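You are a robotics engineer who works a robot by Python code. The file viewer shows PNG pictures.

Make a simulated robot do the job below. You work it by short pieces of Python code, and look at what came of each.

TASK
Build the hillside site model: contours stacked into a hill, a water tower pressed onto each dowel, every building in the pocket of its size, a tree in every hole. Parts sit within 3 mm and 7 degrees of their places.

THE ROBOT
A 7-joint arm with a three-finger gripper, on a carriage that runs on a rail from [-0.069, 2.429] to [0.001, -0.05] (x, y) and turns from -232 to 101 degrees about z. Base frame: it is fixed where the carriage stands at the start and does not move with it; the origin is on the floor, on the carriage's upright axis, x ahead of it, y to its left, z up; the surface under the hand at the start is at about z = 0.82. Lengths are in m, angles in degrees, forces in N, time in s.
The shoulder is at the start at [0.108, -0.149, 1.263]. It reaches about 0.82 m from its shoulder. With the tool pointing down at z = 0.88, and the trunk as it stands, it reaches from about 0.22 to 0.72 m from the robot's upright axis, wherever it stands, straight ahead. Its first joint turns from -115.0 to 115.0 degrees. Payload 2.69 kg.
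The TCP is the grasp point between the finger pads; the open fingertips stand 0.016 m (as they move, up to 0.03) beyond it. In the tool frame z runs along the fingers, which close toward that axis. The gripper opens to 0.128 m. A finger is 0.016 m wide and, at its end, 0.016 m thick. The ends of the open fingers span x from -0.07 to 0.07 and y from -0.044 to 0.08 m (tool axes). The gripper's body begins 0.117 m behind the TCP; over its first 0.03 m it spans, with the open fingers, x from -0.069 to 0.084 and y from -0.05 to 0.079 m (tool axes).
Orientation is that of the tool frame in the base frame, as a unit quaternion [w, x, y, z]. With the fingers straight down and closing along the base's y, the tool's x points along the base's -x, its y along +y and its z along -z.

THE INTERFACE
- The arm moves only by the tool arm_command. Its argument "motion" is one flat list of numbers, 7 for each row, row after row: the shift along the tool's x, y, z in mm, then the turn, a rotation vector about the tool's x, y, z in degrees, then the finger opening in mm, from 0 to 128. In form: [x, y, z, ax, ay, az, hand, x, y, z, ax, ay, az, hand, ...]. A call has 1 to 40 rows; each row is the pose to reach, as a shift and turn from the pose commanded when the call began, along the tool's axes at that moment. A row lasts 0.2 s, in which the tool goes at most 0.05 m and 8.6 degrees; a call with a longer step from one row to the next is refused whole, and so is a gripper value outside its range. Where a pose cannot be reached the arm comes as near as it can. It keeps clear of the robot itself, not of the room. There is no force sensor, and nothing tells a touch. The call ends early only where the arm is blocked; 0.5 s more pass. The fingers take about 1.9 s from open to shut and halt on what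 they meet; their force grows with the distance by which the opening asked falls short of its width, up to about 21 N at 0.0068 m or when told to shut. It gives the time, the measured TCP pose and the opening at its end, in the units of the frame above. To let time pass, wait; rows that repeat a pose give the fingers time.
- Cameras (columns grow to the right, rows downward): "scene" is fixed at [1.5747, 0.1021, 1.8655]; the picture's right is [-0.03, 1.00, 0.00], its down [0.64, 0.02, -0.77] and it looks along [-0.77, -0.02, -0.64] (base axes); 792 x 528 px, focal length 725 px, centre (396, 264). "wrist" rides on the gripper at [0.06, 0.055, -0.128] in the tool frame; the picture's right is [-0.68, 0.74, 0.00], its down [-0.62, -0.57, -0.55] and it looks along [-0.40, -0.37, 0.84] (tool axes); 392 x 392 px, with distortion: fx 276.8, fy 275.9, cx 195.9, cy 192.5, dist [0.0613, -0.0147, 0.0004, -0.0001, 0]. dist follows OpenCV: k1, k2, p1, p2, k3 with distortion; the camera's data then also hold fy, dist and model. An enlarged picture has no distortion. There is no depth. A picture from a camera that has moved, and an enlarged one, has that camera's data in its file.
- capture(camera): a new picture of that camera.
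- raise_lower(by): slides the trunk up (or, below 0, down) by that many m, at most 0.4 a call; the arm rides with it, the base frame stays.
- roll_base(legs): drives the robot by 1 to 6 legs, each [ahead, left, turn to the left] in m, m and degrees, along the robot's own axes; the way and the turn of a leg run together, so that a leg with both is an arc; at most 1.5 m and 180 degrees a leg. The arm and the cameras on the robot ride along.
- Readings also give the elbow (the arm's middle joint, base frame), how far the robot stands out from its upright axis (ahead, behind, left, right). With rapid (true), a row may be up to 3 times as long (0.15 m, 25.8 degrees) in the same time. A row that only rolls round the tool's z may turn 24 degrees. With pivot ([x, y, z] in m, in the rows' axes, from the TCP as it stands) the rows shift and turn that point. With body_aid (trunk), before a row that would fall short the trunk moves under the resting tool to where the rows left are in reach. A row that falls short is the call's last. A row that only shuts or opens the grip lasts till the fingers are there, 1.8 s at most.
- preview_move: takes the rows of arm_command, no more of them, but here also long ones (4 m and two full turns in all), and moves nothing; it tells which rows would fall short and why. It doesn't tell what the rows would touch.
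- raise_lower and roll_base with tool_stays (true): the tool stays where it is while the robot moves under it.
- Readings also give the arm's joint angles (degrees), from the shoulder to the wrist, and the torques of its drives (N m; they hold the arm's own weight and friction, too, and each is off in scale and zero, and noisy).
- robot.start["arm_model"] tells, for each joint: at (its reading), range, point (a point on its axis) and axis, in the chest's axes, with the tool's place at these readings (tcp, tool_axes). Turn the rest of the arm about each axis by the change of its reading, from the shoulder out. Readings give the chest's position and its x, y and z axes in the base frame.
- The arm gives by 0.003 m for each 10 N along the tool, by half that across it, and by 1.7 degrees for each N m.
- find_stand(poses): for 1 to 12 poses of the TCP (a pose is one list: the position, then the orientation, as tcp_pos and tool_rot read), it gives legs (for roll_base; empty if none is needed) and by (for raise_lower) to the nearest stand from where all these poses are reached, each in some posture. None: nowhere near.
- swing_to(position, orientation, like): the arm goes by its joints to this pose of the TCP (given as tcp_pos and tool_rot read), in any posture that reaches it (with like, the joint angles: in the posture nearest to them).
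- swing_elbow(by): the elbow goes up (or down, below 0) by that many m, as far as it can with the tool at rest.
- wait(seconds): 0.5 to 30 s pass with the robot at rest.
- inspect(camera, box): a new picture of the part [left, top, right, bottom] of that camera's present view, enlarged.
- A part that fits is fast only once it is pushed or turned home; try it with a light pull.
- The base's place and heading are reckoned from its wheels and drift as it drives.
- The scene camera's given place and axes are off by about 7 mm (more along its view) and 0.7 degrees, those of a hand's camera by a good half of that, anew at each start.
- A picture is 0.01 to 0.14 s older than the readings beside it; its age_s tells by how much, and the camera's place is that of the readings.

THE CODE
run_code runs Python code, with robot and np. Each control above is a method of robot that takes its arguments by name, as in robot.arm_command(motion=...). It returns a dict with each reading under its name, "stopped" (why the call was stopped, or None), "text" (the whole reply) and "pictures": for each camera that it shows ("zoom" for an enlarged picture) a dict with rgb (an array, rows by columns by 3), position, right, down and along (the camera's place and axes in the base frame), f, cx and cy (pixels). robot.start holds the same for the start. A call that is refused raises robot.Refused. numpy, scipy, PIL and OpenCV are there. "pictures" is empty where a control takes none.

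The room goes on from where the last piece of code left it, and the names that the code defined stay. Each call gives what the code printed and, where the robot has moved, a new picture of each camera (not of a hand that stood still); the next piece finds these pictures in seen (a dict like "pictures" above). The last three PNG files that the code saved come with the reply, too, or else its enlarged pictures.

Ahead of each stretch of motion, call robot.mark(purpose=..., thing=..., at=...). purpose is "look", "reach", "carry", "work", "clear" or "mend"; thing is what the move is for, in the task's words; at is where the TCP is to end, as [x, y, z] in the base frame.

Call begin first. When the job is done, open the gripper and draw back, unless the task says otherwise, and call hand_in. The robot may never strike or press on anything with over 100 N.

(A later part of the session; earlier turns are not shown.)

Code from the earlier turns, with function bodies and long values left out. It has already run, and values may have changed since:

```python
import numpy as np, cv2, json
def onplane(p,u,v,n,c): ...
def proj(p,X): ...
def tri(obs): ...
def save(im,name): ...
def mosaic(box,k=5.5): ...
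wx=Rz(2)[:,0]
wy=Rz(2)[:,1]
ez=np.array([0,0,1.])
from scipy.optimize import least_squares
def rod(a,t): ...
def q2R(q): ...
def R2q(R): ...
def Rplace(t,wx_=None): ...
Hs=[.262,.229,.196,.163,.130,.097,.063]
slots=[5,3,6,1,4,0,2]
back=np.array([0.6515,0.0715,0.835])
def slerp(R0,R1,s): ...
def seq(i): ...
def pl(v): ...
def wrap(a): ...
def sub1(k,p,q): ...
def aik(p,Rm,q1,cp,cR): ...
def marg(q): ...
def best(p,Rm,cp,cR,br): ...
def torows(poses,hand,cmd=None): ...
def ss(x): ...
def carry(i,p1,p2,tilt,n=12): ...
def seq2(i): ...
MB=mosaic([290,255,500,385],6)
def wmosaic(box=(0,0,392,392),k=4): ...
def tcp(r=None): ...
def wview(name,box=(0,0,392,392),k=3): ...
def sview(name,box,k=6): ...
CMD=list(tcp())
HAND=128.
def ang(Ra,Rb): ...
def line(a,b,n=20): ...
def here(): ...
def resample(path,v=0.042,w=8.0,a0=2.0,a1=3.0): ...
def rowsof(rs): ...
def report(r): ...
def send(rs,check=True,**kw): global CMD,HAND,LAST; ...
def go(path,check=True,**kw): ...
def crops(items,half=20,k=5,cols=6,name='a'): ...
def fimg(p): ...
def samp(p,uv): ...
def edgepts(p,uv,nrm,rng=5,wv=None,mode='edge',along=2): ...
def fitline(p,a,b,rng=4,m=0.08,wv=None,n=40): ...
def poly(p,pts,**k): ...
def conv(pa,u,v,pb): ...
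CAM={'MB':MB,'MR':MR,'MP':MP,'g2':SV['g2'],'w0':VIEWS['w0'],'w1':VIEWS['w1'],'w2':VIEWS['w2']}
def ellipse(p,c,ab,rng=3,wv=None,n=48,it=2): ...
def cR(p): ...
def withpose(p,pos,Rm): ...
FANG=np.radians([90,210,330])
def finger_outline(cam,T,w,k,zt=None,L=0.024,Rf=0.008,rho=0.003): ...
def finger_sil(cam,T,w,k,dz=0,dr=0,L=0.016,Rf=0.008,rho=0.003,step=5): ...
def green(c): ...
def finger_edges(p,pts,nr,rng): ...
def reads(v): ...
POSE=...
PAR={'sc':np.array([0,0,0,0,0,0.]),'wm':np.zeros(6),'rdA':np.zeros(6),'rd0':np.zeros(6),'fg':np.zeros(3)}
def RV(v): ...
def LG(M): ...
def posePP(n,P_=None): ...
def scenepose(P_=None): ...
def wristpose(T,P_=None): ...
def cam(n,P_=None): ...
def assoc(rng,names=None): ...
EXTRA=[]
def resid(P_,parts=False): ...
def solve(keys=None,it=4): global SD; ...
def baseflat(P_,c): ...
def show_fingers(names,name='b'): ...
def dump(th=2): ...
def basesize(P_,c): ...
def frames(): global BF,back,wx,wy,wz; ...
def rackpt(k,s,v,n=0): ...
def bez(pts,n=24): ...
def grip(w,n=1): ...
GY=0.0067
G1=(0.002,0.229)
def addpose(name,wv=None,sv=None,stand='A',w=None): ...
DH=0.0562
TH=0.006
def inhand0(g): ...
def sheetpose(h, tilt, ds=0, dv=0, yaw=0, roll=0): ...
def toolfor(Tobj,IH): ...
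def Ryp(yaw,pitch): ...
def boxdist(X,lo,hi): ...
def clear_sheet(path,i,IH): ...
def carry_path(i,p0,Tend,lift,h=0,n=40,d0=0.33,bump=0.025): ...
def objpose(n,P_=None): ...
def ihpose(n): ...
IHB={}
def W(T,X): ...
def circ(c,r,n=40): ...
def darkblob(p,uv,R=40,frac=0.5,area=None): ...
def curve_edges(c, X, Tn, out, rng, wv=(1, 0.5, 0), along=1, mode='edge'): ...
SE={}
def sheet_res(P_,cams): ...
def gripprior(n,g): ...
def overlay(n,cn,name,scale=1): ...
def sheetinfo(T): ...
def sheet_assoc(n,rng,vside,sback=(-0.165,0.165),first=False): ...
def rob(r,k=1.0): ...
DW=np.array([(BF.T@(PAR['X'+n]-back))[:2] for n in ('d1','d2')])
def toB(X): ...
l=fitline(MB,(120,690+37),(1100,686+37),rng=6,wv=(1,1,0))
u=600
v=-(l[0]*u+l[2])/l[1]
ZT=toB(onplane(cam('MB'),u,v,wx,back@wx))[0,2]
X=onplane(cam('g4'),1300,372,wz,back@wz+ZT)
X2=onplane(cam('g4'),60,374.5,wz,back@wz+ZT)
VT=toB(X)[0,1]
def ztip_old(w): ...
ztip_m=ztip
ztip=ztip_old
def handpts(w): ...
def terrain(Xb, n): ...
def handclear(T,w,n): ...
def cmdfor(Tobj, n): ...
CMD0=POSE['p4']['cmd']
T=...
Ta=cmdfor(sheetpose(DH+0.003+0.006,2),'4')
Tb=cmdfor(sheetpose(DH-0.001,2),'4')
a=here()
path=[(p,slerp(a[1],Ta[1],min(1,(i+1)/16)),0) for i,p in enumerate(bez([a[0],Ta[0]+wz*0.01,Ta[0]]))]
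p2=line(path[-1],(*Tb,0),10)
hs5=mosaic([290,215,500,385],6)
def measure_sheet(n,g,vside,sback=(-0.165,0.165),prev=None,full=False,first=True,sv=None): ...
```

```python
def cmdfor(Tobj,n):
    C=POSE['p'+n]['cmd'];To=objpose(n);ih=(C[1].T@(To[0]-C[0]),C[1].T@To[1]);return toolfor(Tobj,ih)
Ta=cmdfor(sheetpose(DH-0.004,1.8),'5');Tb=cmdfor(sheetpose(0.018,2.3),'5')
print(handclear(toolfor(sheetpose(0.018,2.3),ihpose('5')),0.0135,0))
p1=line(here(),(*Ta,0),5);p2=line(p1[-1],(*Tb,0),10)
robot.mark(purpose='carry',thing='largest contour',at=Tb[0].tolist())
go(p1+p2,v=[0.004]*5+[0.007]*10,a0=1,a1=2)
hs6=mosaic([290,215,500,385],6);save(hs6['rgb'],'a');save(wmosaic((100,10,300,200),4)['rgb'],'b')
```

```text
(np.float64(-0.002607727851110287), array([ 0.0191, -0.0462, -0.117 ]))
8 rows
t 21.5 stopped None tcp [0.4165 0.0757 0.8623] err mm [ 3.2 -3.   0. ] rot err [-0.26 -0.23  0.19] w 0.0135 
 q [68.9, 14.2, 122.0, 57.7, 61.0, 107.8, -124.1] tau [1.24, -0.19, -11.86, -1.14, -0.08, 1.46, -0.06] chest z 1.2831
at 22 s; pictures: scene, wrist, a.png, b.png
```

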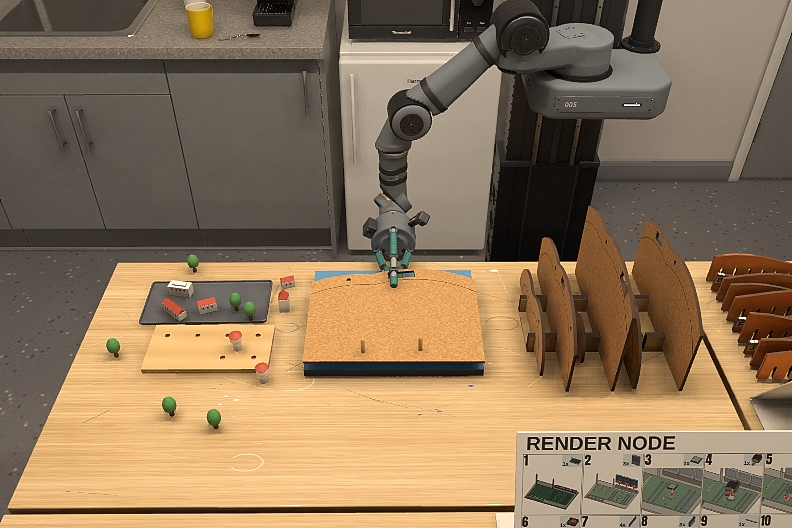

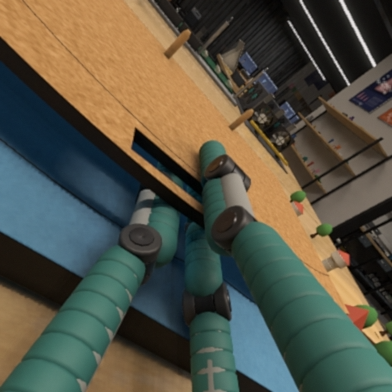

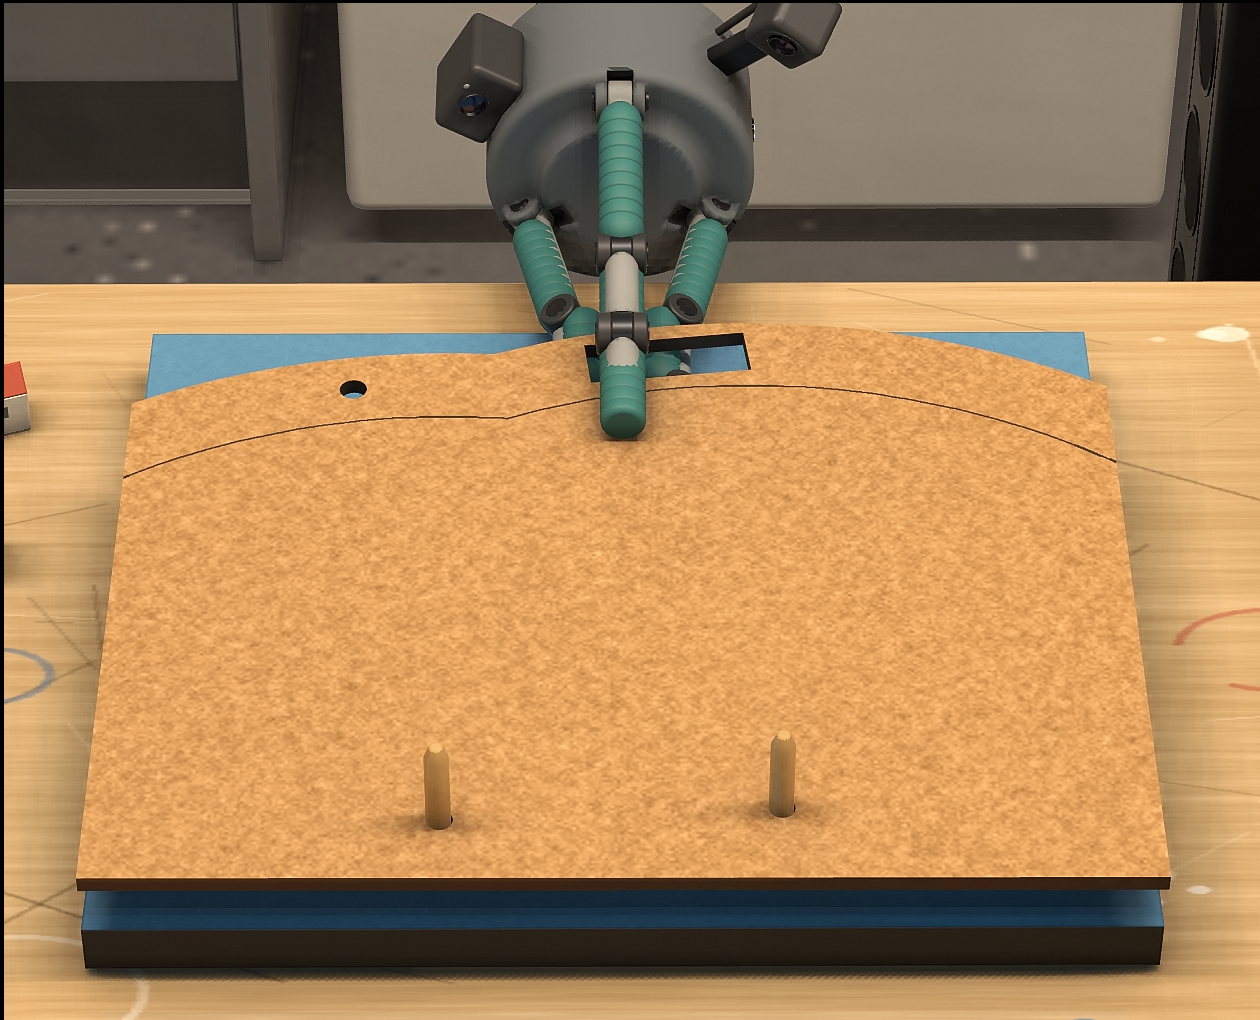

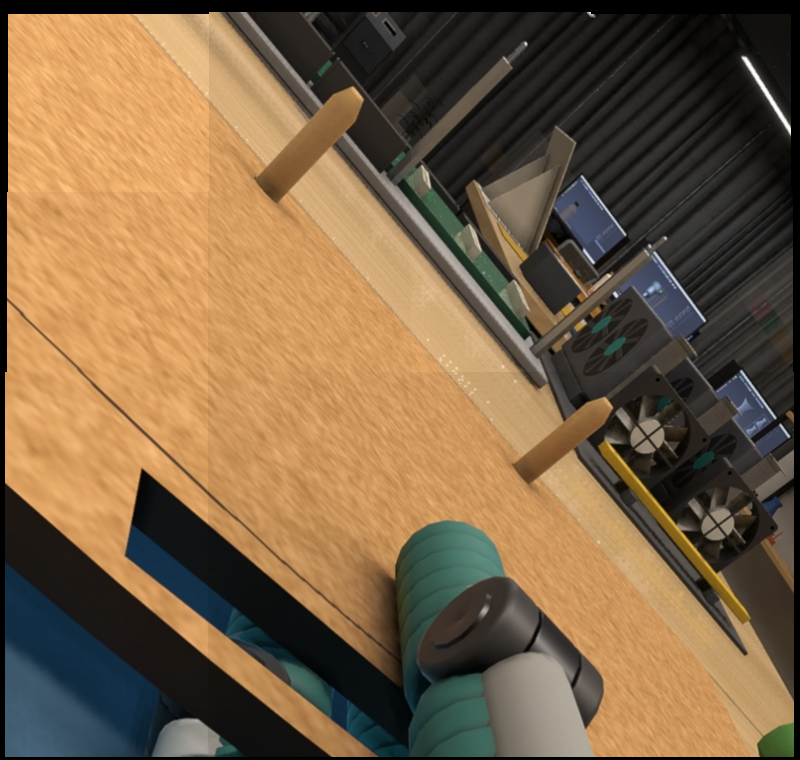

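```python
def withdraw_path(nlaid,d0,w=21,pitch=10,extra=0.02,marg=0.002,off=None):
    # d0: overlap of the fingers under the sheet
    p0,R0=CMD;out=[];off=np.zeros(3) if off is None else off
    t0=np.degrees(np.arcsin(-R0[:,2]@wz));tip=np.array([0,-0.01,0.03])
    tip0=p0+R0@tip;hprev=0
    for x in np.linspace(0,d0+extra,30)[1:]:
        th=(pitch-t0)*ss((x-(d0-0.035))/0.035);Rm=rod(wy,np.radians(th))@R0
        p=tip0-wx*x-Rm@tip
        c,_=handclear((p+off,Rm),w/1000,nlaid)
        want=marg-c
        if want<0: want=max(want,-0.25*x)
        if x>d0: want=max(want,hprev)
        hprev=want
        out.append((p+wz*want,Rm,w))
    return out
def handpts(w):
    zt=ztip_m(w);r=w/2+0.008;t=np.linspace(0,2*np.pi,16,endpoint=False);out=[]
    for a in FANG:
        u=np.array([np.cos(a),np.sin(a),0]);tg=np.cross(ez,u)
        ring=np.outer(np.cos(t),u)+np.outer(np.sin(t),tg);ring2=np.outer(np.cos(t),u)+np.outer(np.sin(t),ez)
        out.append(r*u+0.005*ring+zt*ez);out.append(r*u+0.0071*ring+(zt-0.0009)*ez)
        for z in np.arange(0.003,0.082,0.006):out.append(r*u+0.008*ring+(zt-z)*ez)
        for z,hw,rr in ((0.040,0.0080,0.0070),(0.0825,0.0088,0.0077)):
            for s in (-1,0,1):out.append((r+0.0077)*u+s*hw*tg+rr*ring2+(zt-z)*ez)
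        for s in np.linspace(0,1,6):out.append(((r+0.0077)*(1-s)+0.035*s)*u+0.009*ring+((zt-0.0825)*(1-s)-0.117*s)*ez)
    t=np.linspace(0,2*np.pi,32,endpoint=False);ring=np.stack([np.cos(t),np.sin(t),0*t],1)
    out.append(0.044*ring-0.117*ez)
    for z in (-0.122,-0.13,-0.15,-0.18):out.append(0.0485*ring+z*ez)
    for z in (-0.21,-0.24,-0.28):out.append(0.045*ring+z*ez)
    return np.vstack(out)
wp=withdraw_path(0,0.063)
for p,Rm,w in wp[::3]:print(toB(W((p,Rm),[0,-0.01,0.03]))[0]*1000,round(np.degrees(np.arcsin(-Rm[:,2]@wz)),1),handclear((p,Rm),0.021,0))
print(toB(W(CMD,[0,-0.01,0.03]))[0]*1000,handclear(CMD,0.021,0))
```

```text
[  1.7542 201.1522  14.5731] 1.5 (np.float64(0.0020000000000000495), array([-0.0248, -0.0235, -0.0098]))
[  1.7542 209.7385  14.5731] 1.5 (np.float64(0.0019999999999999927), array([-0.0248, -0.0235, -0.0098]))
[  1.7542 218.3247  14.5731] 1.5 (np.float64(0.002000000000000047), array([-0.0248, -0.0235, -0.0098]))
[  1.7542 226.9109  14.5675] 1.5 (np.float64(0.001999999999999969), array([-0.0248, -0.0235, -0.0098]))
[  1.7542 235.4971  13.5488] 3.0 (np.float64(0.0019999999999999753), array([-0.0248, -0.0235, -0.0098]))
[  1.7542 244.0833  11.4914] 5.9 (np.float64(0.002000000000000038), array([-0.0243, -0.0233, -0.0071]))
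[  1.7542 252.6695   9.5739] 8.7 (np.float64(0.001999999999999961), array([-0.0243, -0.0233, -0.0071]))
[  1.7542 261.2557   8.6377] 10.0 (np.float64(0.001999999999999988), array([-0.015 , -0.0172,  0.0272]))
[  1.7542 269.8419   8.6377] 10.0 (np.float64(0.0020000017473345913), array([-0.015 , -0.0172,  0.0272]))
[  1.7542 278.4281   8.6377] 10.0 (np.float64(0.0020000017473345345), array([-0.015 , -0.0172,  0.0272]))
[  1.7542 198.2902  11.3001] (np.float64(-0.0012729582700299936), array([-0.0248, -0.0235, -0.0098]))
at 22 s; pictures: none, as the robot has not moved
```

```python
wp=withdraw_path(0,0.063,w=20,marg=0.0015,off=wz*0.001)
robot.mark(purpose='clear',thing='largest contour',at=wp[-1][0].tolist())
HAND0=HAND;HAND=20;rs=resample(wp,v=0.014,w=3,a0=2,a1=2);HAND=HAND0
send([(CMD[0],CMD[1],20)]+rs)
hs7=mosaic([290,235,500,385],6);save(hs7['rgb'],'a');save(wview('w7')['rgb'],'b')
```

```text
t 24.2 stopped None tcp [0.3344 0.0733 0.861 ] err mm [ 2.1 -3.2 -1. ] rot err [-0.34 -0.46  0.12] w 0.0199 
 q [75.9, 20.7, 111.9, 76.1, 55.1, 95.2, -126.8] tau [1.09, -0.21, -11.14, -0.07, -0.1, 0.56, -0.03] chest z 1.2831
at 24 s; pictures: scene, wrist, a.png, b.png
```

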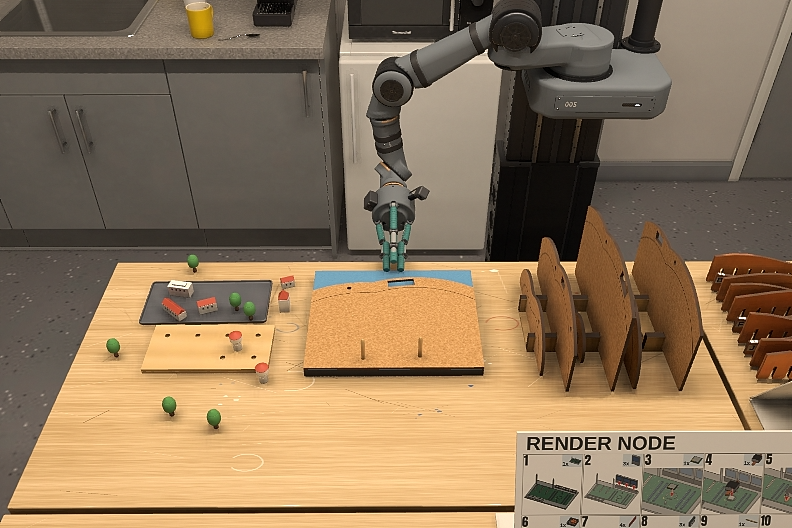

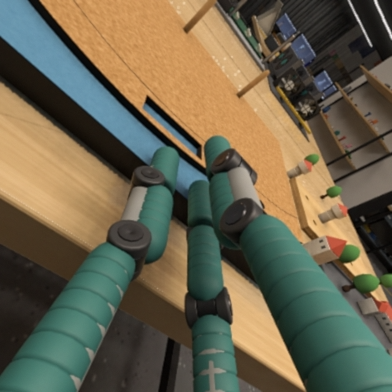

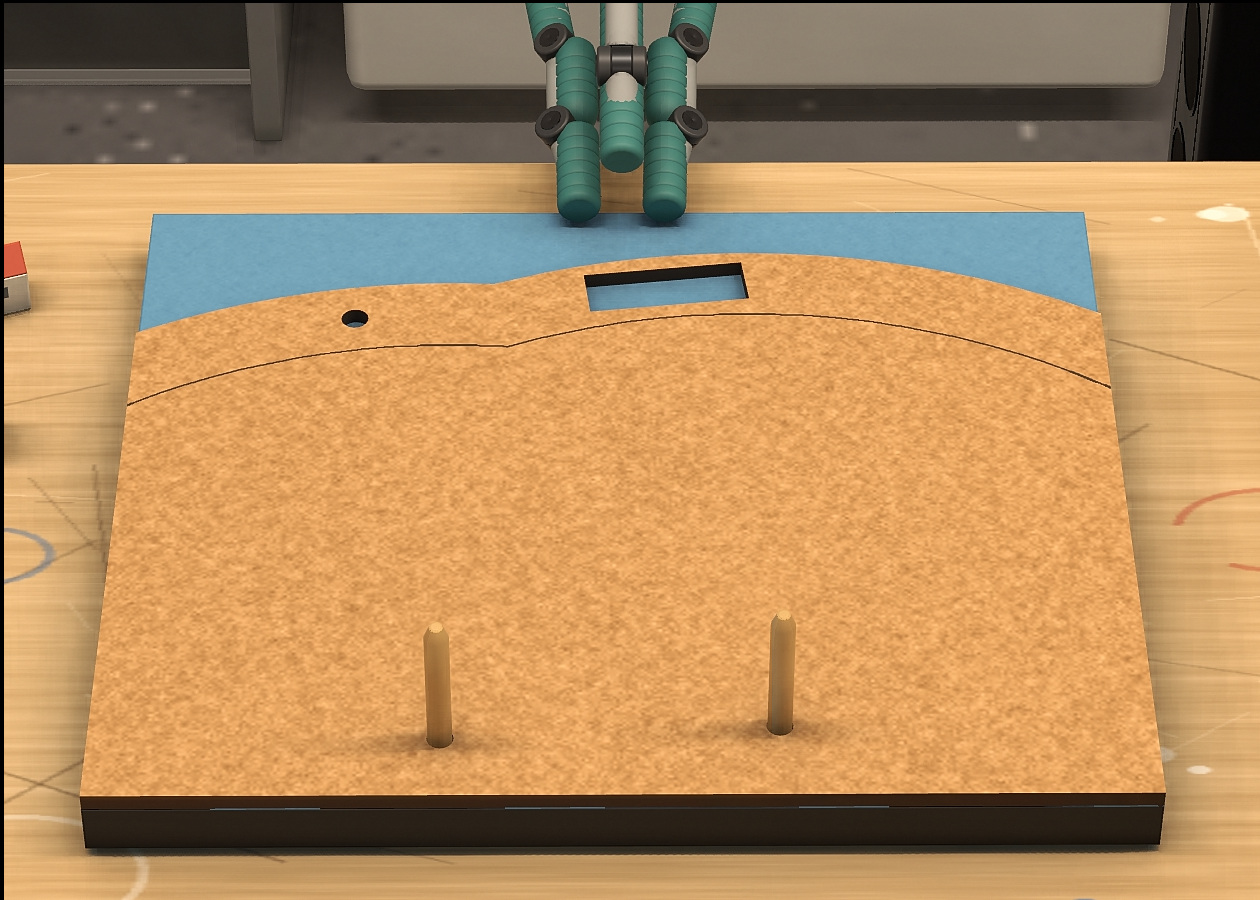

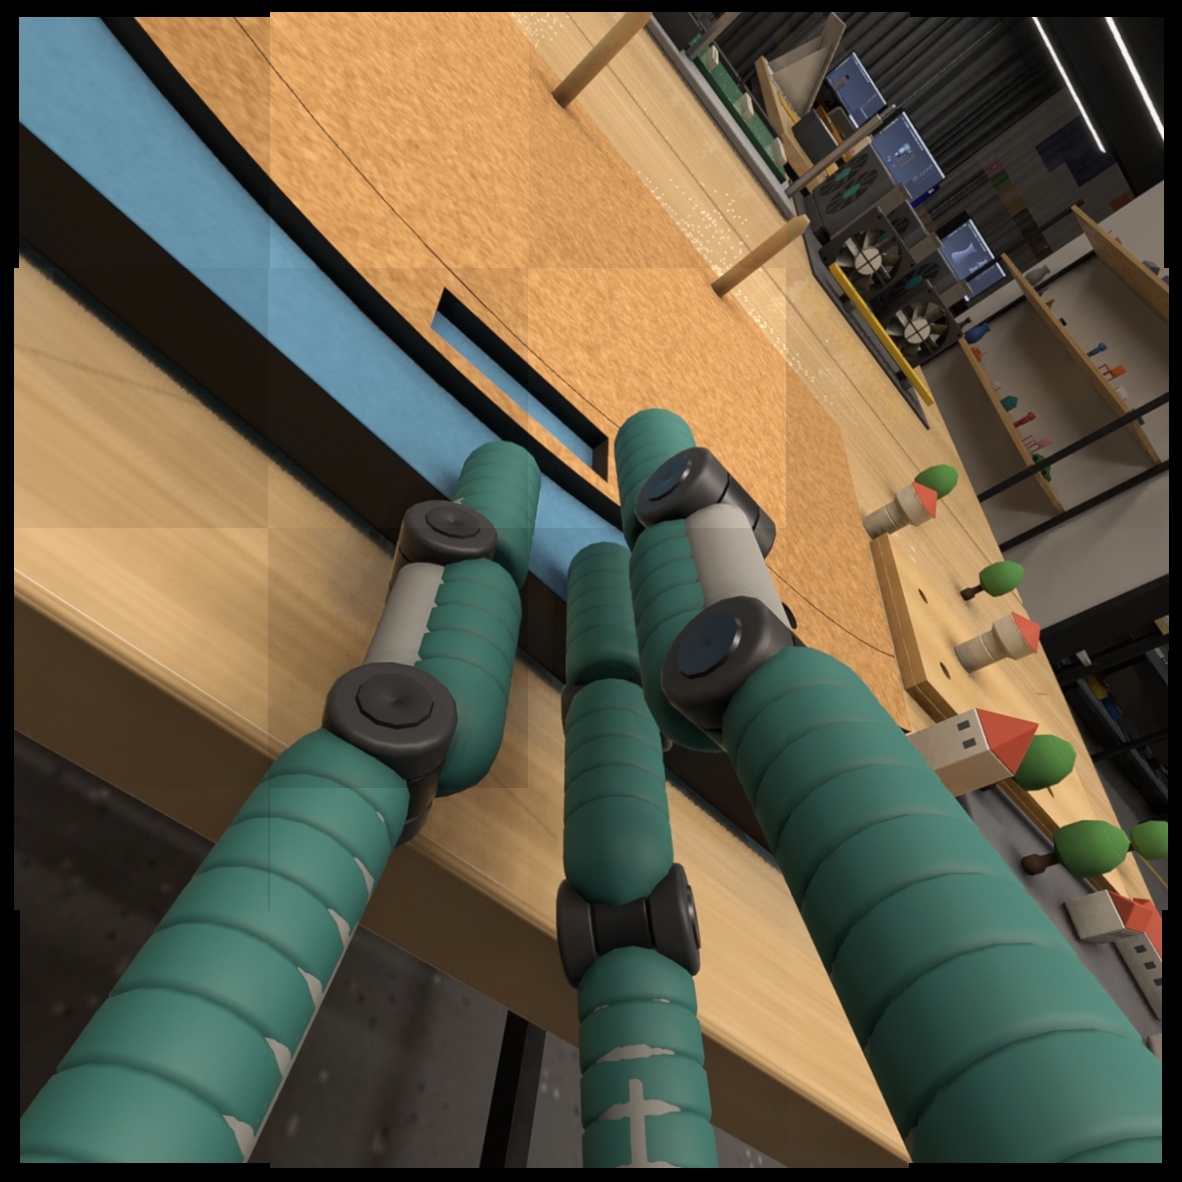

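```python
def rackpt(k,s,v,n=0): return back+wx*(-0.1230+s)+wy*(0.4012+0.042*(k-3)-n)+wz*(v-0.0112)
Rpick=np.stack([wx,-wy,-wz],1)
CAMPTS=np.array([[0.06+a,0.055+b,-0.128+c] for a in(-.022,.022) for b in(-.022,.022) for c in(-.02,.012)]+[[-0.069,b,c] for b in(-.015,.03) for c in(-.117,-.16)])
def clear_hand(path,i,nlaid):
    out=[]
    for p,Rm,h in path:
        Xw=W((p,Rm),np.vstack([handpts(h/1000),CAMPTS]));X=(Xw-back)@np.stack([wx,wy,wz],1);d=[1]
        for j in range(i,7):
            y=0.4012+0.042*(slots[j]-3);d.append(boxdist(X,np.array([-0.293,y,-0.02]),np.array([0.047,y+0.006,Hs[j]-0.0112])))
        dd=min(boxdist(X,np.array([-v-.004,s-.004,0]),np.array([-v+.004,s+.004,DH])) for s,v in DW)
        Xb=toB(Xw);out.append((min(d),dd,(Xb[:,2]-terrain(Xb,nlaid)).min()))
    return np.round(np.array(out)*1000).astype(int)
def return_path(i,g,w=40,up=0.07,n=48):
    pg=rackpt(slots[i],*g,-GY);a=here();top=rackpt(slots[i],g[0],Hs[i]+0.045,-GY)
    t0=np.degrees(np.arcsin(-a[1][:,2]@wz));res_=a[1]@Ryp(90,90-t0).T
    c1=a[0]+wz*((top-a[0])@wz*0.75+0.04)+wx*max(0,(top-a[0])@wx)*0.3;c2=top+wz*up-wy*0.02
    path=[]
    for k,p in enumerate(bez([a[0],c1,c2+wy*0.02,top],n)):
        s=(k+1)/n;path.append((p,slerp(res_,np.eye(3),ss(s))@Ryp(90*(1-ss((s-0.05)/0.92)),(90-t0)*(1-ss(s/0.7))),a[2]+(w-a[2])*ss(s*1.5-0.2)))
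    l=line(path[-1],(pg,Rpick,w),10)
    return path+l,[0.042]*len(path)+[0.028]*len(l),pg
G2=(0.003,0.207)
path,vs,pg=return_path(1,G2);rs=resample(path,v=vs,w=8,a0=2,a1=3);cl=clear_hand(rs,1,1);print(len(rs));print(cl.T)
print(robot.preview_move(motion=rowsof(rs))['text'])
```

```text
23
[[226 220 213 209 197 185 173 162 153 141 125 111 101  95  94  72  50  37  19   7   7   7   7]
 [243 235 225 218 215 214 215 219 224 231 240 250 263 278 296 317 339 362 375 363 354 349 348]
 [ 10  39  67  96 116 133 147 160 172 184 196 231 241 252 261 269 273 272 252 224 202 188 183]]
every row is in reach
at 24 s; pictures: scene, wrist
```

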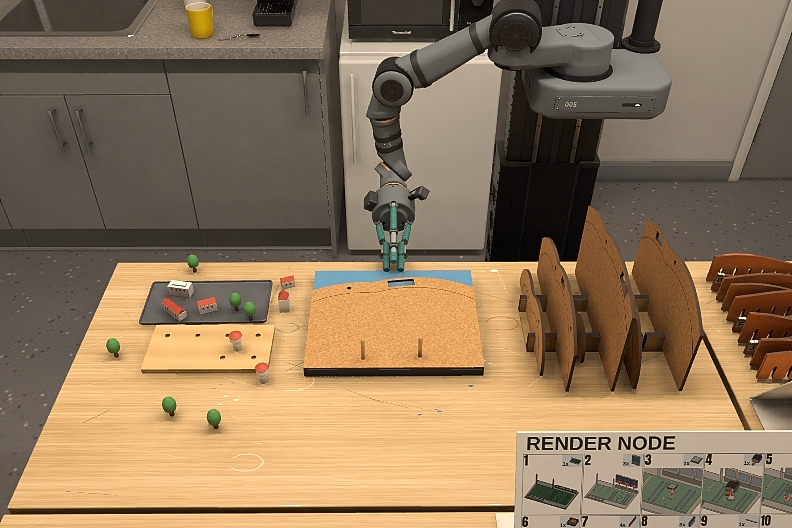

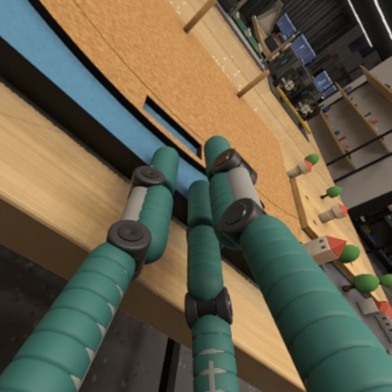

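```python
def return_path(i,g,w=44,up=0.07,n=48):
    pg=rackpt(slots[i],*g,-GY);a=here();top=rackpt(slots[i],g[0],Hs[i]+0.055,-GY)
    t0=np.degrees(np.arcsin(-a[1][:,2]@wz));res_=a[1]@Ryp(90,90-t0).T
    c1=a[0]+wz*((top-a[0])@wz*0.75+0.04)+wx*max(0,(top-a[0])@wx)*0.3;c2=top+wz*up
    path=[]
    for k,p in enumerate(bez([a[0],c1,c2,top+wz*0.02,top],n)):
        s=(k+1)/n;path.append((p,slerp(res_,np.eye(3),ss(s))@Ryp(90*(1-ss((s-0.02)/0.8)),(90-t0)*(1-ss(s/0.62))),a[2]+(w-a[2])*ss(s*1.8-0.2)))
    l=line(path[-1],(pg,Rpick,w),10)
    return path+l,[0.042]*len(path)+[0.026]*len(l),pg
path,vs,pg=return_path(1,G2);rs=resample(path,v=vs,w=8,a0=2,a1=3);cl=clear_hand(rs,1,1);print(len(rs));print(cl.T)
print(np.round([[(p-pg)@wy*1000,(p-pg)@wz*1000,ang(Rm,Rpick)] for p,Rm,h in rs[-9:]]).T)
if cl.min()>=5:
    robot.mark(purpose='reach',thing='second contour',at=pg.tolist())
    if send(rs+[(pg,Rpick,0)]): save(wmosaic((60,60,330,300),3)['rgb'],'a')
```

```text
24
[[226 220 213 207 193 179 167 157 144 128 115 106 101 101  89  71  57  49  41  15   8   8   8   8]
 [243 235 226 220 218 218 222 228 236 245 255 267 279 293 308 325 343 362 380 371 360 352 347 346]
 [ 10  39  68  98 124 143 159 173 185 197 231 242 252 261 270 277 282 284 276 247 221 200 188 183]]
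[[-92. -66. -39.  -8.   0.  -0.  -0.   0.   0.]
 [ 95.  99. 100.  93.  63.  38.  17.   4.   0.]
 [ 22.  15.   7.   0.   0.   0.   0.   0.   0.]]
t 30.6 stopped None tcp [0.511  0.4847 1.0368] err mm [ 1.4 -2.7 -0.2] rot err [-0.12  0.08 -0.01] w 0.0131 
 q [-28.0, 39.2, 33.7, 117.3, -8.3, 33.6, 158.7] tau [-0.07, -0.84, -12.05, -3.96, -0.18, -0.12, 0.01] chest z 1.2835
at 31 s; pictures: scene, wrist, a.png
```

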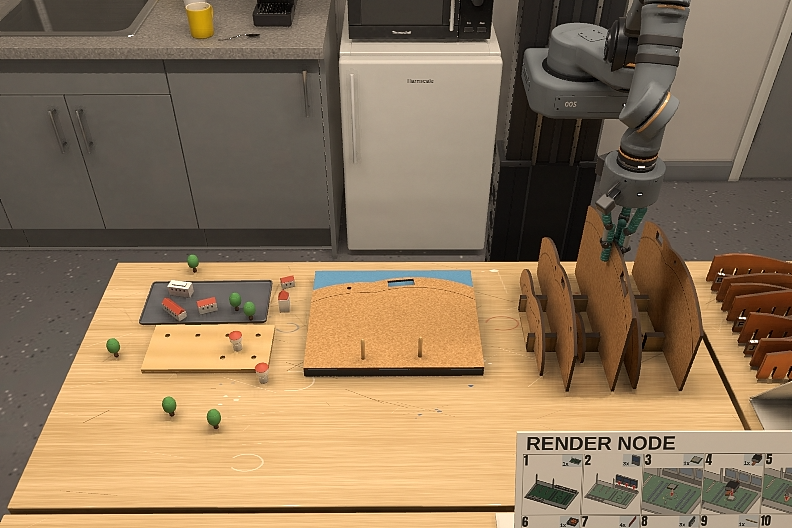

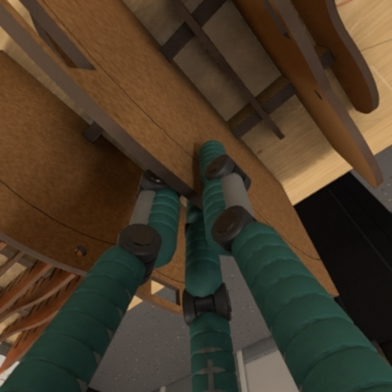

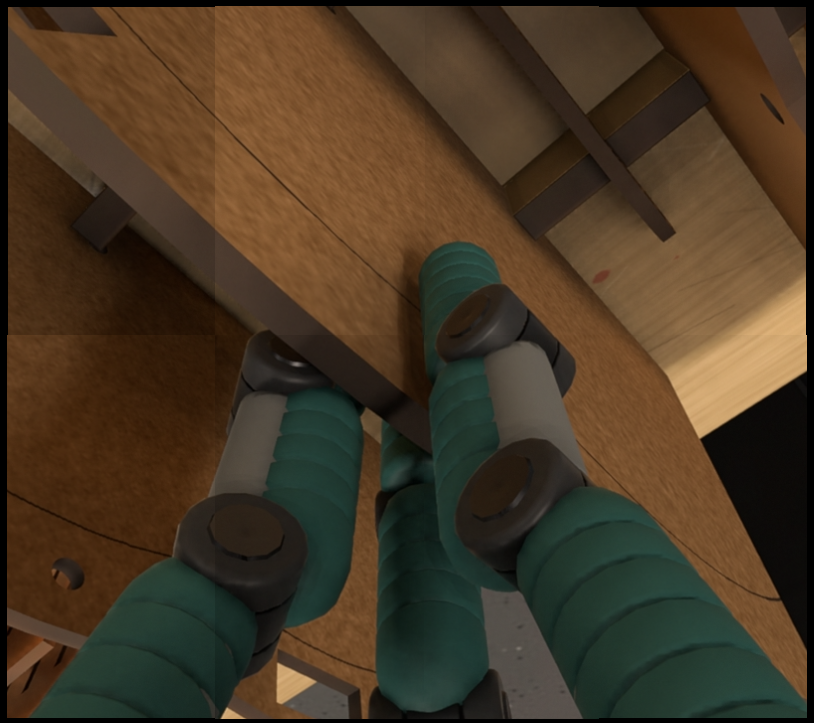

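```python
def carry_sheet(i,g,lift,tilt=1.3,hh=0.021,sag=0.0,send_=True,**kw):
    IH=inhand0(g);Tend=toolfor(sheetpose(DH+hh,tilt),IH)
    Tend=(Tend[0]-wx*0.001,Tend[1])
    path=carry_path(i,CMD[0],Tend,lift,**kw);rs=resample(path,v=0.04,w=7.5,a0=3,a1=4)
    cl=clear_sheet(rs,i,IH);ch=clear_hand(rs,i+1,i);print(len(rs));print(cl.T[:3]);print(ch.T)
    ok=cl[3:,0].min()>=20 and cl[:,1].min()>=hh*1000-4.5 and ch[3:].min()>=8
    print('ok',ok)
    if ok and send_:
        robot.mark(purpose='carry',thing=NAMES[i],at=Tend[0].tolist());return send(rs)
    return False
NAMES=['largest contour','second contour','third contour','fourth contour','fifth contour','sixth contour','top contour']
if carry_sheet(1,G2,0.172):
    measure_sheet('8',G2,0.17);overlay('8','g8','a')
```

```text
28
[[  0   0  27  39  39  60  55  35  35  35  38  42  44  45  47  53  62  73  84  85  88  94 101 106 106 105 105 103]
 [349 349 349 350 356 365 357 333 307 279 250 219 186 155 126 101  83  66  51  47  48  50  53  51  44  35  26  21]
 [ -5  15  47  86 124 163 184 185 184 180 173 162 148 135 122 112 104  99  96  96  97  99 102 102  97  90  81  77]]
[[ 61  79 102 133 161 191 217 213 211 211 214 217 220 223 226 231 237 245 252 254 256 257 246 225 208 198 195 195]
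 [369 376 389 407 428 452 450 429 409 390 373 357 340 322 303 285 266 248 231 215 199 184 172 162 154 151 150 151]
 [192 211 243 282 321 360 381 382 381 379 377 372 362 326 311 295 278 259 239 219 196 173 150 124  97  72  55  50]]
ok True
t 36.9 stopped None tcp [0.4362 0.0769 0.9161] err mm [ 3.  -3.5 -1.7] rot err [-0.16  0.21 -0.07] w 0.0131 
 q [46.3, 44.0, 108.9, 72.8, 54.4, 107.4, -126.0] tau [0.3, -0.37, -13.38, -0.61, -0.09, 1.63, 0.0] chest z 1.2835
g8 0 [463.8768 690.4727] [462.4085 706.1156]
g8 1 [815.6464 677.6774] [813.8488 692.6047]
w8 0 [806.0134 754.4973] [794.3563 757.9713]
w8 1 [405.5093 307.1483] [394.4498 314.5635]
chi2 192.36864107053333 1072
chi2 135.28872666363176 1123
chi2 127.44584093431703 1128
holes rel dowel feet mm [[-0.52, -3.34, 73.39], [-0.53, -3.06, 73.16]] tilt/roll/yaw [2.28 0.23 0.14]
ih [ 0.2892 -2.9431  2.662  14.2245  2.9438 -2.2104] p [ 1.6576 -0.5992 -0.7988 -1.9381  2.8192 -0.4291] [('g8', 0, 11), ('g8', 1, 9), ('g8', 'back', 0), ('g8', 'side', 20), ('g8', 'side', 20), ('w8', 0, 2), ('w8', 1, 2)]
at 37 s; pictures: scene, wrist, a.png
```

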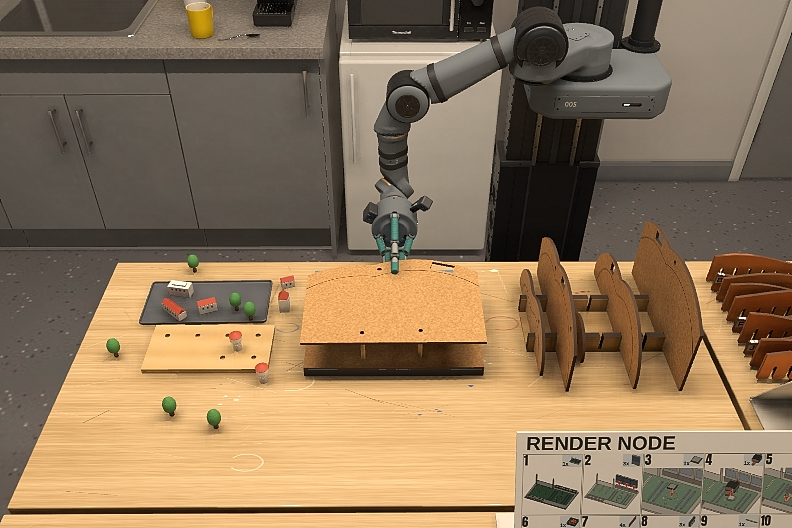

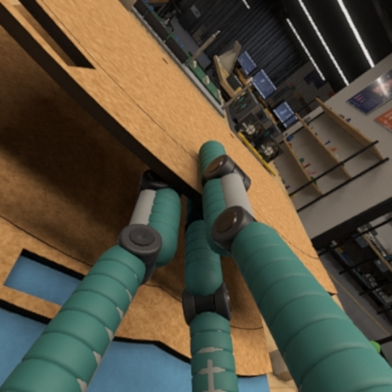

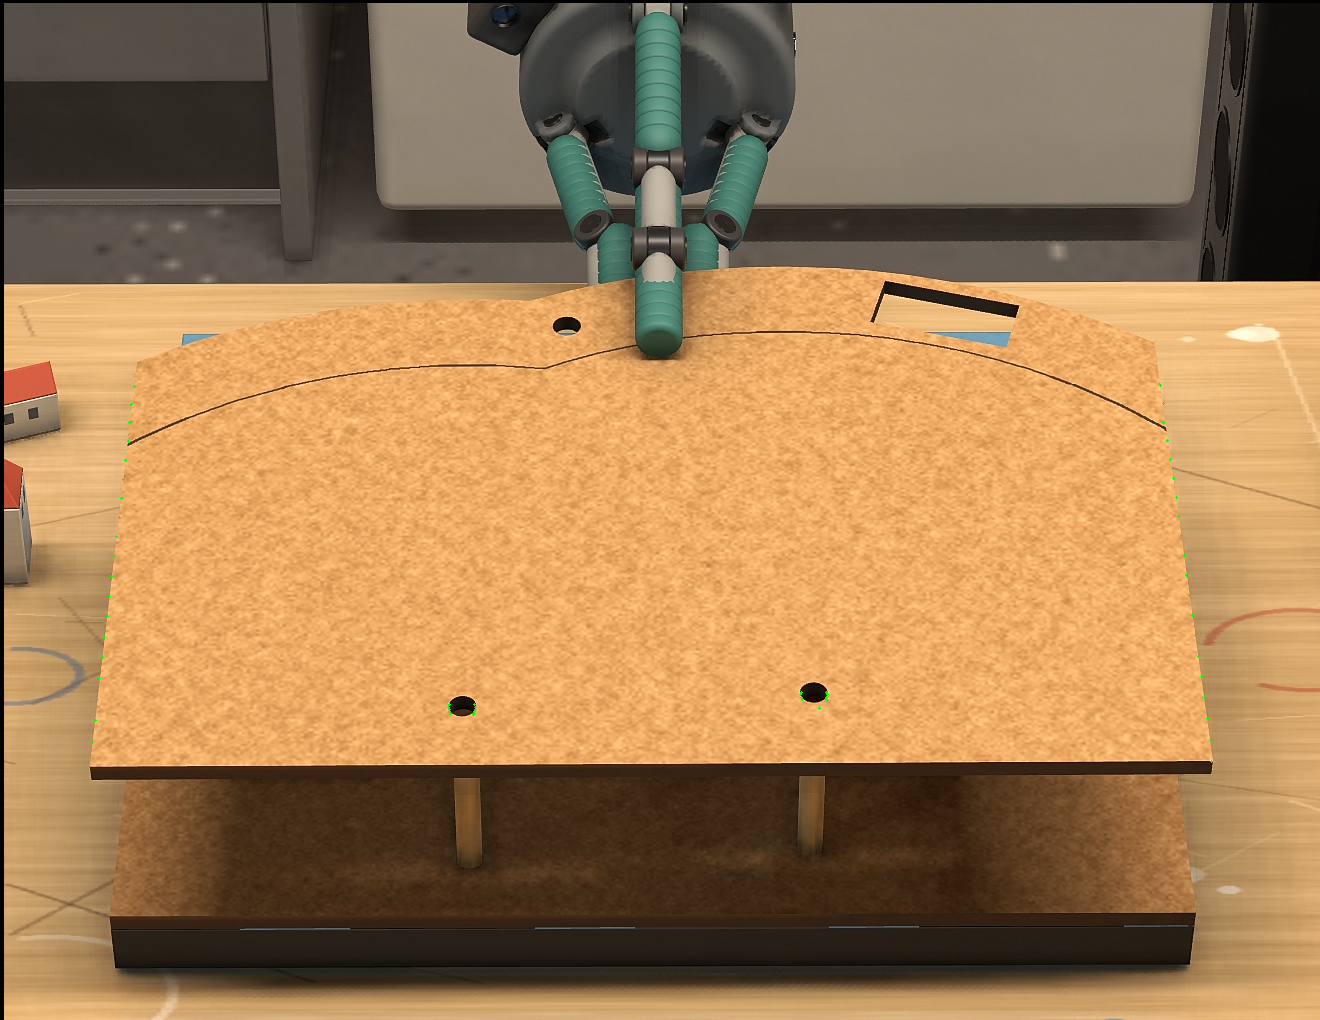

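```python
ROBK=[0.7]
def rob(r,k=None):
    k=ROBK[0];return r*np.sqrt(2/(np.sqrt(1+(r/k)**2)+1))
def fit_sheet(n,vside,sback=(-0.165,0.165)):
    ks=['ih'+n,'p'+n];PAR['ih'+n][:]=0;PAR['p'+n][:]=0
    ROBK[0]=1e3;sheet_assoc(n,4,vside,sback,first=True);solve(ks,4);ROBK[0]=0.7
    for rng in (6,3,3): sheet_assoc(n,rng,vside,sback);solve(ks,3)
    sheetinfo(objpose(n));print('ih',PAR['ih'+n]*1000,'p',PAR['p'+n]*1000,[(cn,kind,len(q)) for (cn,kind,X,q,nr,sg) in SE[n]])
def measure_sheet(n,g,vside,sback=(-0.165,0.165),prev=None):
    hw=wmosaic((100,10,300,200),6);sv=mosaic([285,215,505,385],6)
    addpose(n,hw,sv);IHB[n]=inhand0(g) if prev is None else ihpose(prev);PAR['ih'+n]=np.zeros(6);EXTRA.append(gripprior(n,g))
    fit_sheet(n,vside,sback)
fit_sheet('8',0.17);solve(it=2);frames();DW=np.array([(BF.T@(PAR['X'+n]-back))[:2] for n in ('d1','d2')]);DM=np.r_[DW.mean(0),0]
sheetinfo(objpose('8'));sheetinfo(objpose('5'));print(back,PAR['ih8']*1000,PAR['p8']*1000,PAR['p5']*1000,PAR['p4']*1000);overlay('8','g8','a')
for h in (0.028,0.026,0.024):
    T=toolfor(sheetpose(h,2.6),ihpose('8'));print(h,handclear(T,0.0135,1),handclear(T,0.020,1))
```

```text
g8 0 [463.8768 690.4727] [462.4085 706.1156]
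g8 1 [815.6464 677.6774] [813.8488 692.6047]
w8 0 [806.0134 754.4973] [794.3563 757.9713]
w8 1 [405.5093 307.1483] [394.4498 314.5635]
chi2 106.32888046328426 1072
chi2 105.82017922060487 1212
chi2 105.01163666035315 1212
chi2 105.01217815975993 1212
holes rel dowel feet mm [[-0.5, -2.02, 73.42], [-0.52, -1.63, 73.49]] tilt/roll/yaw [2.24 0.07 0.21]
ih [ 0.4671 -2.7791  1.6381 13.4471  4.5134  0.0798] p [ 1.2969 -0.675  -0.7687 -1.4562  2.8501 -0.7893] [('g8', 0, 32), ('g8', 1, 32), ('g8', 'back', 40), ('g8', 'side', 20), ('g8', 'side', 20), ('w8', 0, 2), ('w8', 1, 2)]
chi2 92.50400779525482 1212
holes rel dowel feet mm [[-0.49, -1.98, 73.41], [-0.51, -1.58, 73.47]] tilt/roll/yaw [2.23 0.08 0.21]
holes rel dowel feet mm [[-0.3, -1.13, 56.36], [-0.32, -0.8, 57.06]] tilt/roll/yaw [ 1.73 -0.29  0.19]
[0.6406 0.0835 0.8406] [ 0.3936 -2.8562  1.469  13.7819  4.0892  0.1055] [ 0.7731 -0.4321 -0.642  -1.0355  2.9363 -1.5675] [ 0.965  -0.7228  0.3757  1.4517  1.4158 -1.9898] [ 0.0603 -0.011  -0.3169 -4.0546  5.055  -3.9363]
0.028 (np.float64(0.00520924068481405), array([ 0.0215, -0.0217, -0.0102])) (np.float64(0.003572813372919103), array([ 0.0243, -0.0233, -0.0098]))
0.026 (np.float64(0.003209240684814124), array([ 0.0215, -0.0217, -0.0102])) (np.float64(0.0015728133729191775), array([ 0.0243, -0.0233, -0.0098]))
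0.024 (np.float64(0.0012092406848140868), array([ 0.0215, -0.0217, -0.0102])) (np.float64(-0.00042718662708085987), array([ 0.0243, -0.0233, -0.0098]))
at 37 s; pictures: a.png
```

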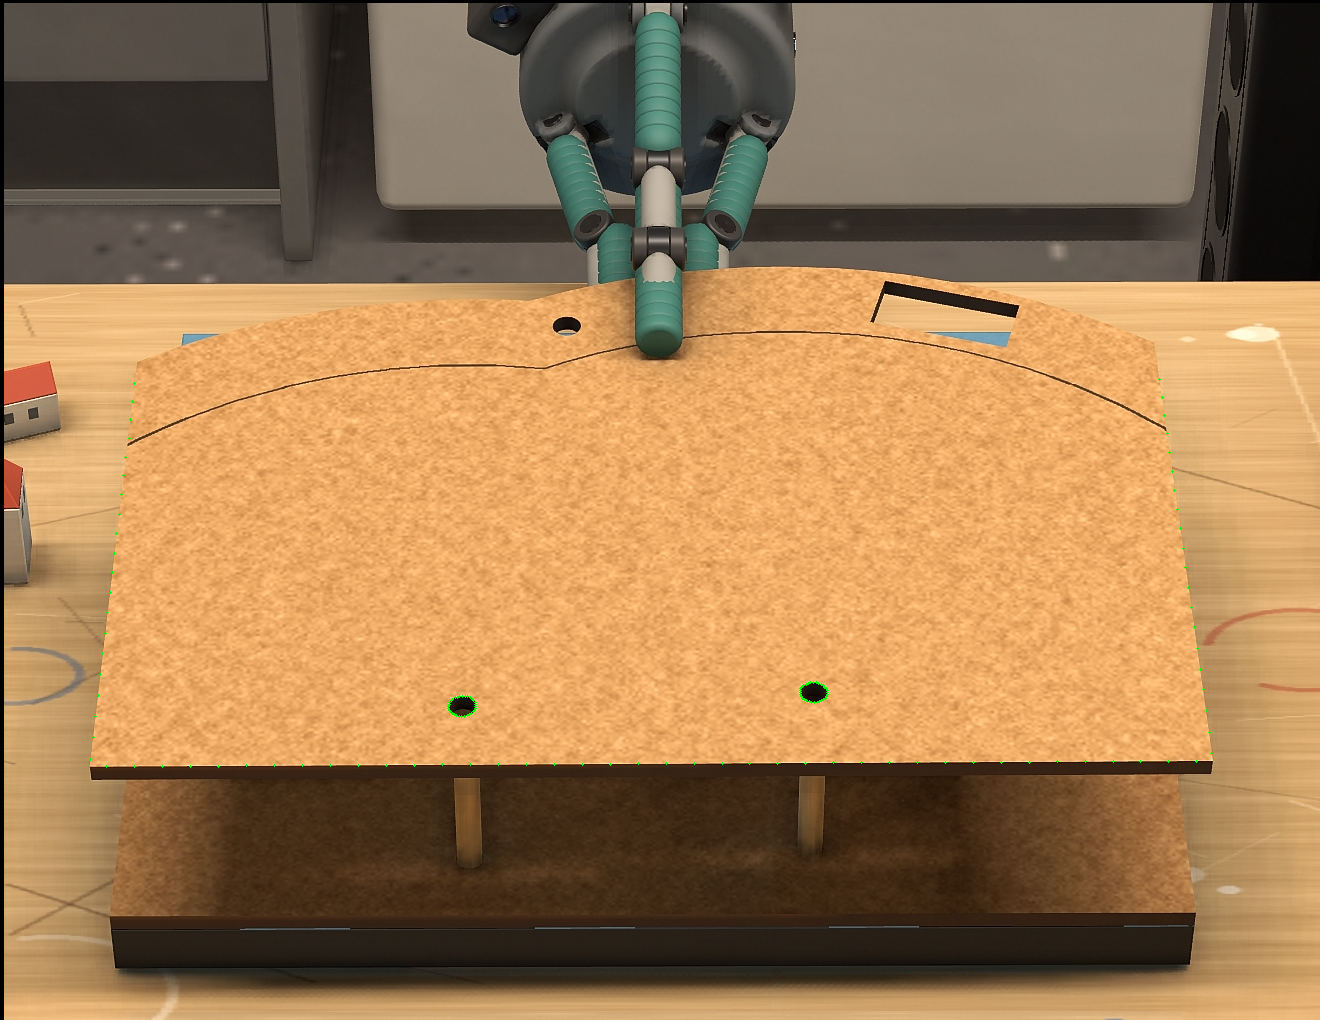

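```python
def thread(i,n,hend,t1=2.0,t2=2.5,ds=0.0002,dv=0.0004,hmid=None):
    Ta=cmdfor(sheetpose(DH+0.005,t1,ds,dv),n);Tm=cmdfor(sheetpose(max(hend,DH-0.008),t1+(t2-t1)*0.3,ds,dv),n);Tb=cmdfor(sheetpose(hend,t2,ds,dv),n)
    c=handclear(toolfor(sheetpose(hend,t2),ihpose(n)),0.0135,i);print('hand clear',c)
    assert c[0]>0.0015
    a=here();p0=[(p,slerp(a[1],Ta[1],min(1,(k+1)/16)),0) for k,p in enumerate(bez([a[0],Ta[0]+wz*0.005,Ta[0]]))]
    p1=line(p0[-1],(*Tm,0),6);p2=line(p1[-1],(*Tb,0),10)
    robot.mark(purpose='carry',thing=NAMES[i],at=Tb[0].tolist())
    return go(p0+p1+p2,v=[0.007]*len(p0)+[0.005]*6+[0.008]*10,a0=1.5,a1=2)
thread(1,'8',0.026)
save(mosaic([290,225,500,385],6)['rgb'],'a')
```

```text
hand clear (np.float64(0.0028731240031924007), array([ 0.0215, -0.0217, -0.0102]))
9 rows
t 39.1 stopped None tcp [0.434  0.0796 0.8748] err mm [ 3.  -2.2  3.6] rot err [ 0.49 -2.69 -0.44] w 0.0175 
 q [51.5, 37.2, 123.0, 52.1, 54.9, 111.0, -120.5] tau [1.01, -0.78, -9.88, -1.48, -0.43, -1.14, -0.38] chest z 1.2836
at 39 s; pictures: scene, wrist, a.png
```

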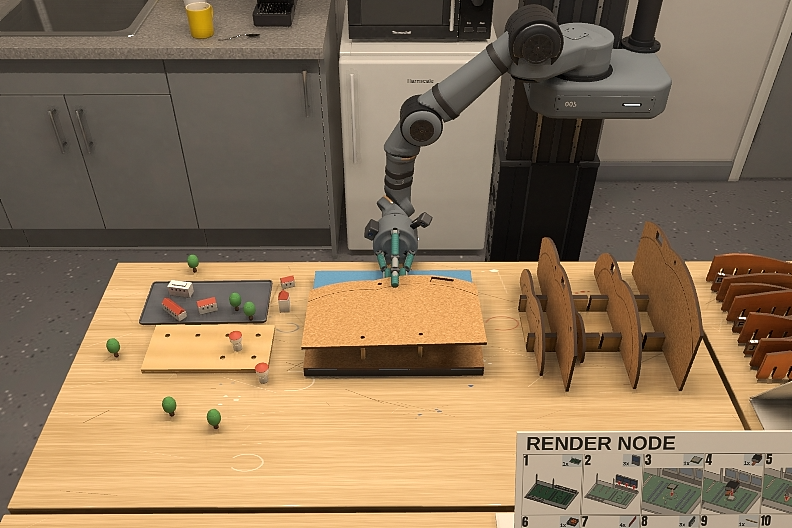

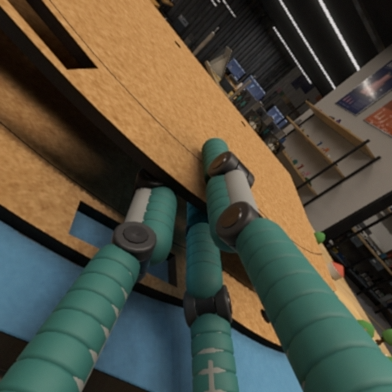

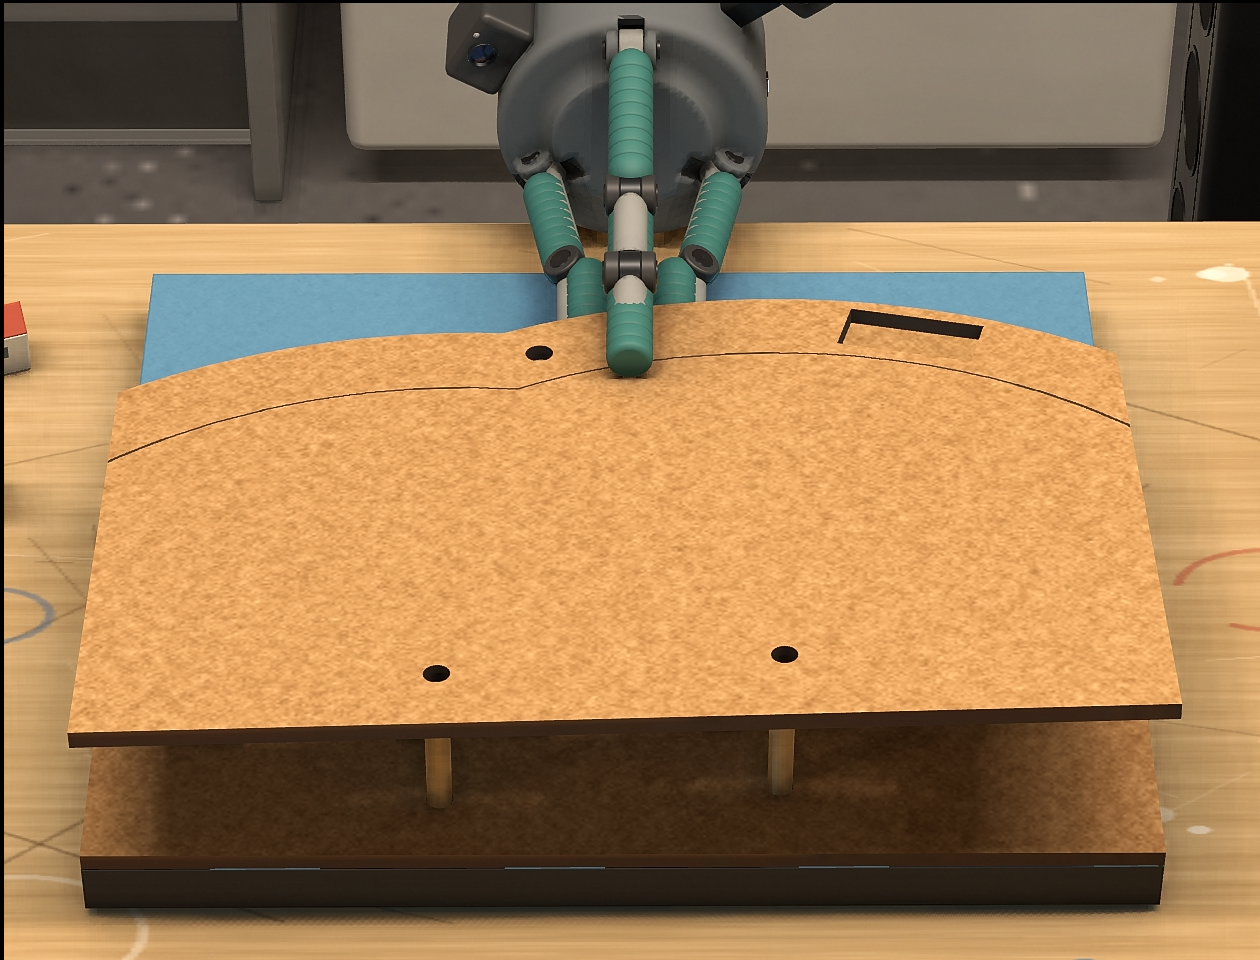

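```python
sv9=mosaic([285,215,505,385],6);hw9=wmosaic((80,0,300,200),6);save(hw9['rgb'],'a')
c=withpose(sv9,*scenepose())
def pnp(c,X,uv,T0):
    f=lambda x:(proj(c,W((T0[0]+x[:3],RV(x[3:])@T0[1]),X))-uv).ravel()
    r=least_squares(f,np.zeros(6),x_scale=[.001]*3+[.01]*3);x=r.x;return (T0[0]+x[:3],RV(x[3:])@T0[1]),r.fun
# features of sheet 2 from the hover picture
c8=cam('g8');T8=objpose('8')
def onobj(c,T,u,v): return T[1].T@(onplane(c,u,v,T[1][:,2],T[1][:,2]@T[0])-T[0])
def blob(c,uv,R=30): return darkblob(c,np.array(uv,float),R)
F8=[blob(c8,(462,706)),blob(c8,(813,692)),(90,766.5),(1213,761),(127.5,444),(1166.5,429),(545,368)]
X=np.array([onobj(c8,T8,*f) for f in F8]);print(X*1000)
o=np.array([30,60])
F9=[blob(c,o+(436,673)),blob(c,o+(784,654)),o+(68,733),o+(1182,704),o+(108,461.5),o+(1130,425.5),o+(518,388.5)]
crops([(i,c8,*f) for i,f in enumerate(F8)]+[(i,c,*f) for i,f in enumerate(F9)],cols=7,name='b')
T9,e=pnp(c,X,np.array(F9),T8);print(e);sheetinfo(T9)
for j in (0,1):print('dowel tip in sheet frame rel hole',(T9[1].T@(PAR['Xd%d'%(j+1)]-T9[0])-np.r_[DW[j],0])*1000)
```

```text
[[ -57.9582   24.1249    0.    ]
 [  50.0151   29.0383    0.    ]
 [-169.8696    0.1161   -0.    ]
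 [ 169.9757    0.0154    0.    ]
 [-170.0042  140.96      0.    ]
 [ 169.9822  145.9548    0.    ]
 [ -34.15    176.6654    0.    ]]
[ 0.1627  0.1522 -0.0801  0.1705 -0.1392 -0.019   0.0401 -0.1872  0.0821 -0.2532 -0.0496 -0.044  -0.014   0.1797]
holes rel dowel feet mm [[0.36, 1.3, 57.66], [0.3, 2.22, 59.66]] tilt/roll/yaw [-6.54 -1.39  0.43]
dowel tip in sheet frame rel hole [-0.4064 -1.1377 -4.4436]
dowel tip in sheet frame rel hole [-0.3968 -1.8304 -6.5247]
at 39 s; pictures: a.png, b.png
```

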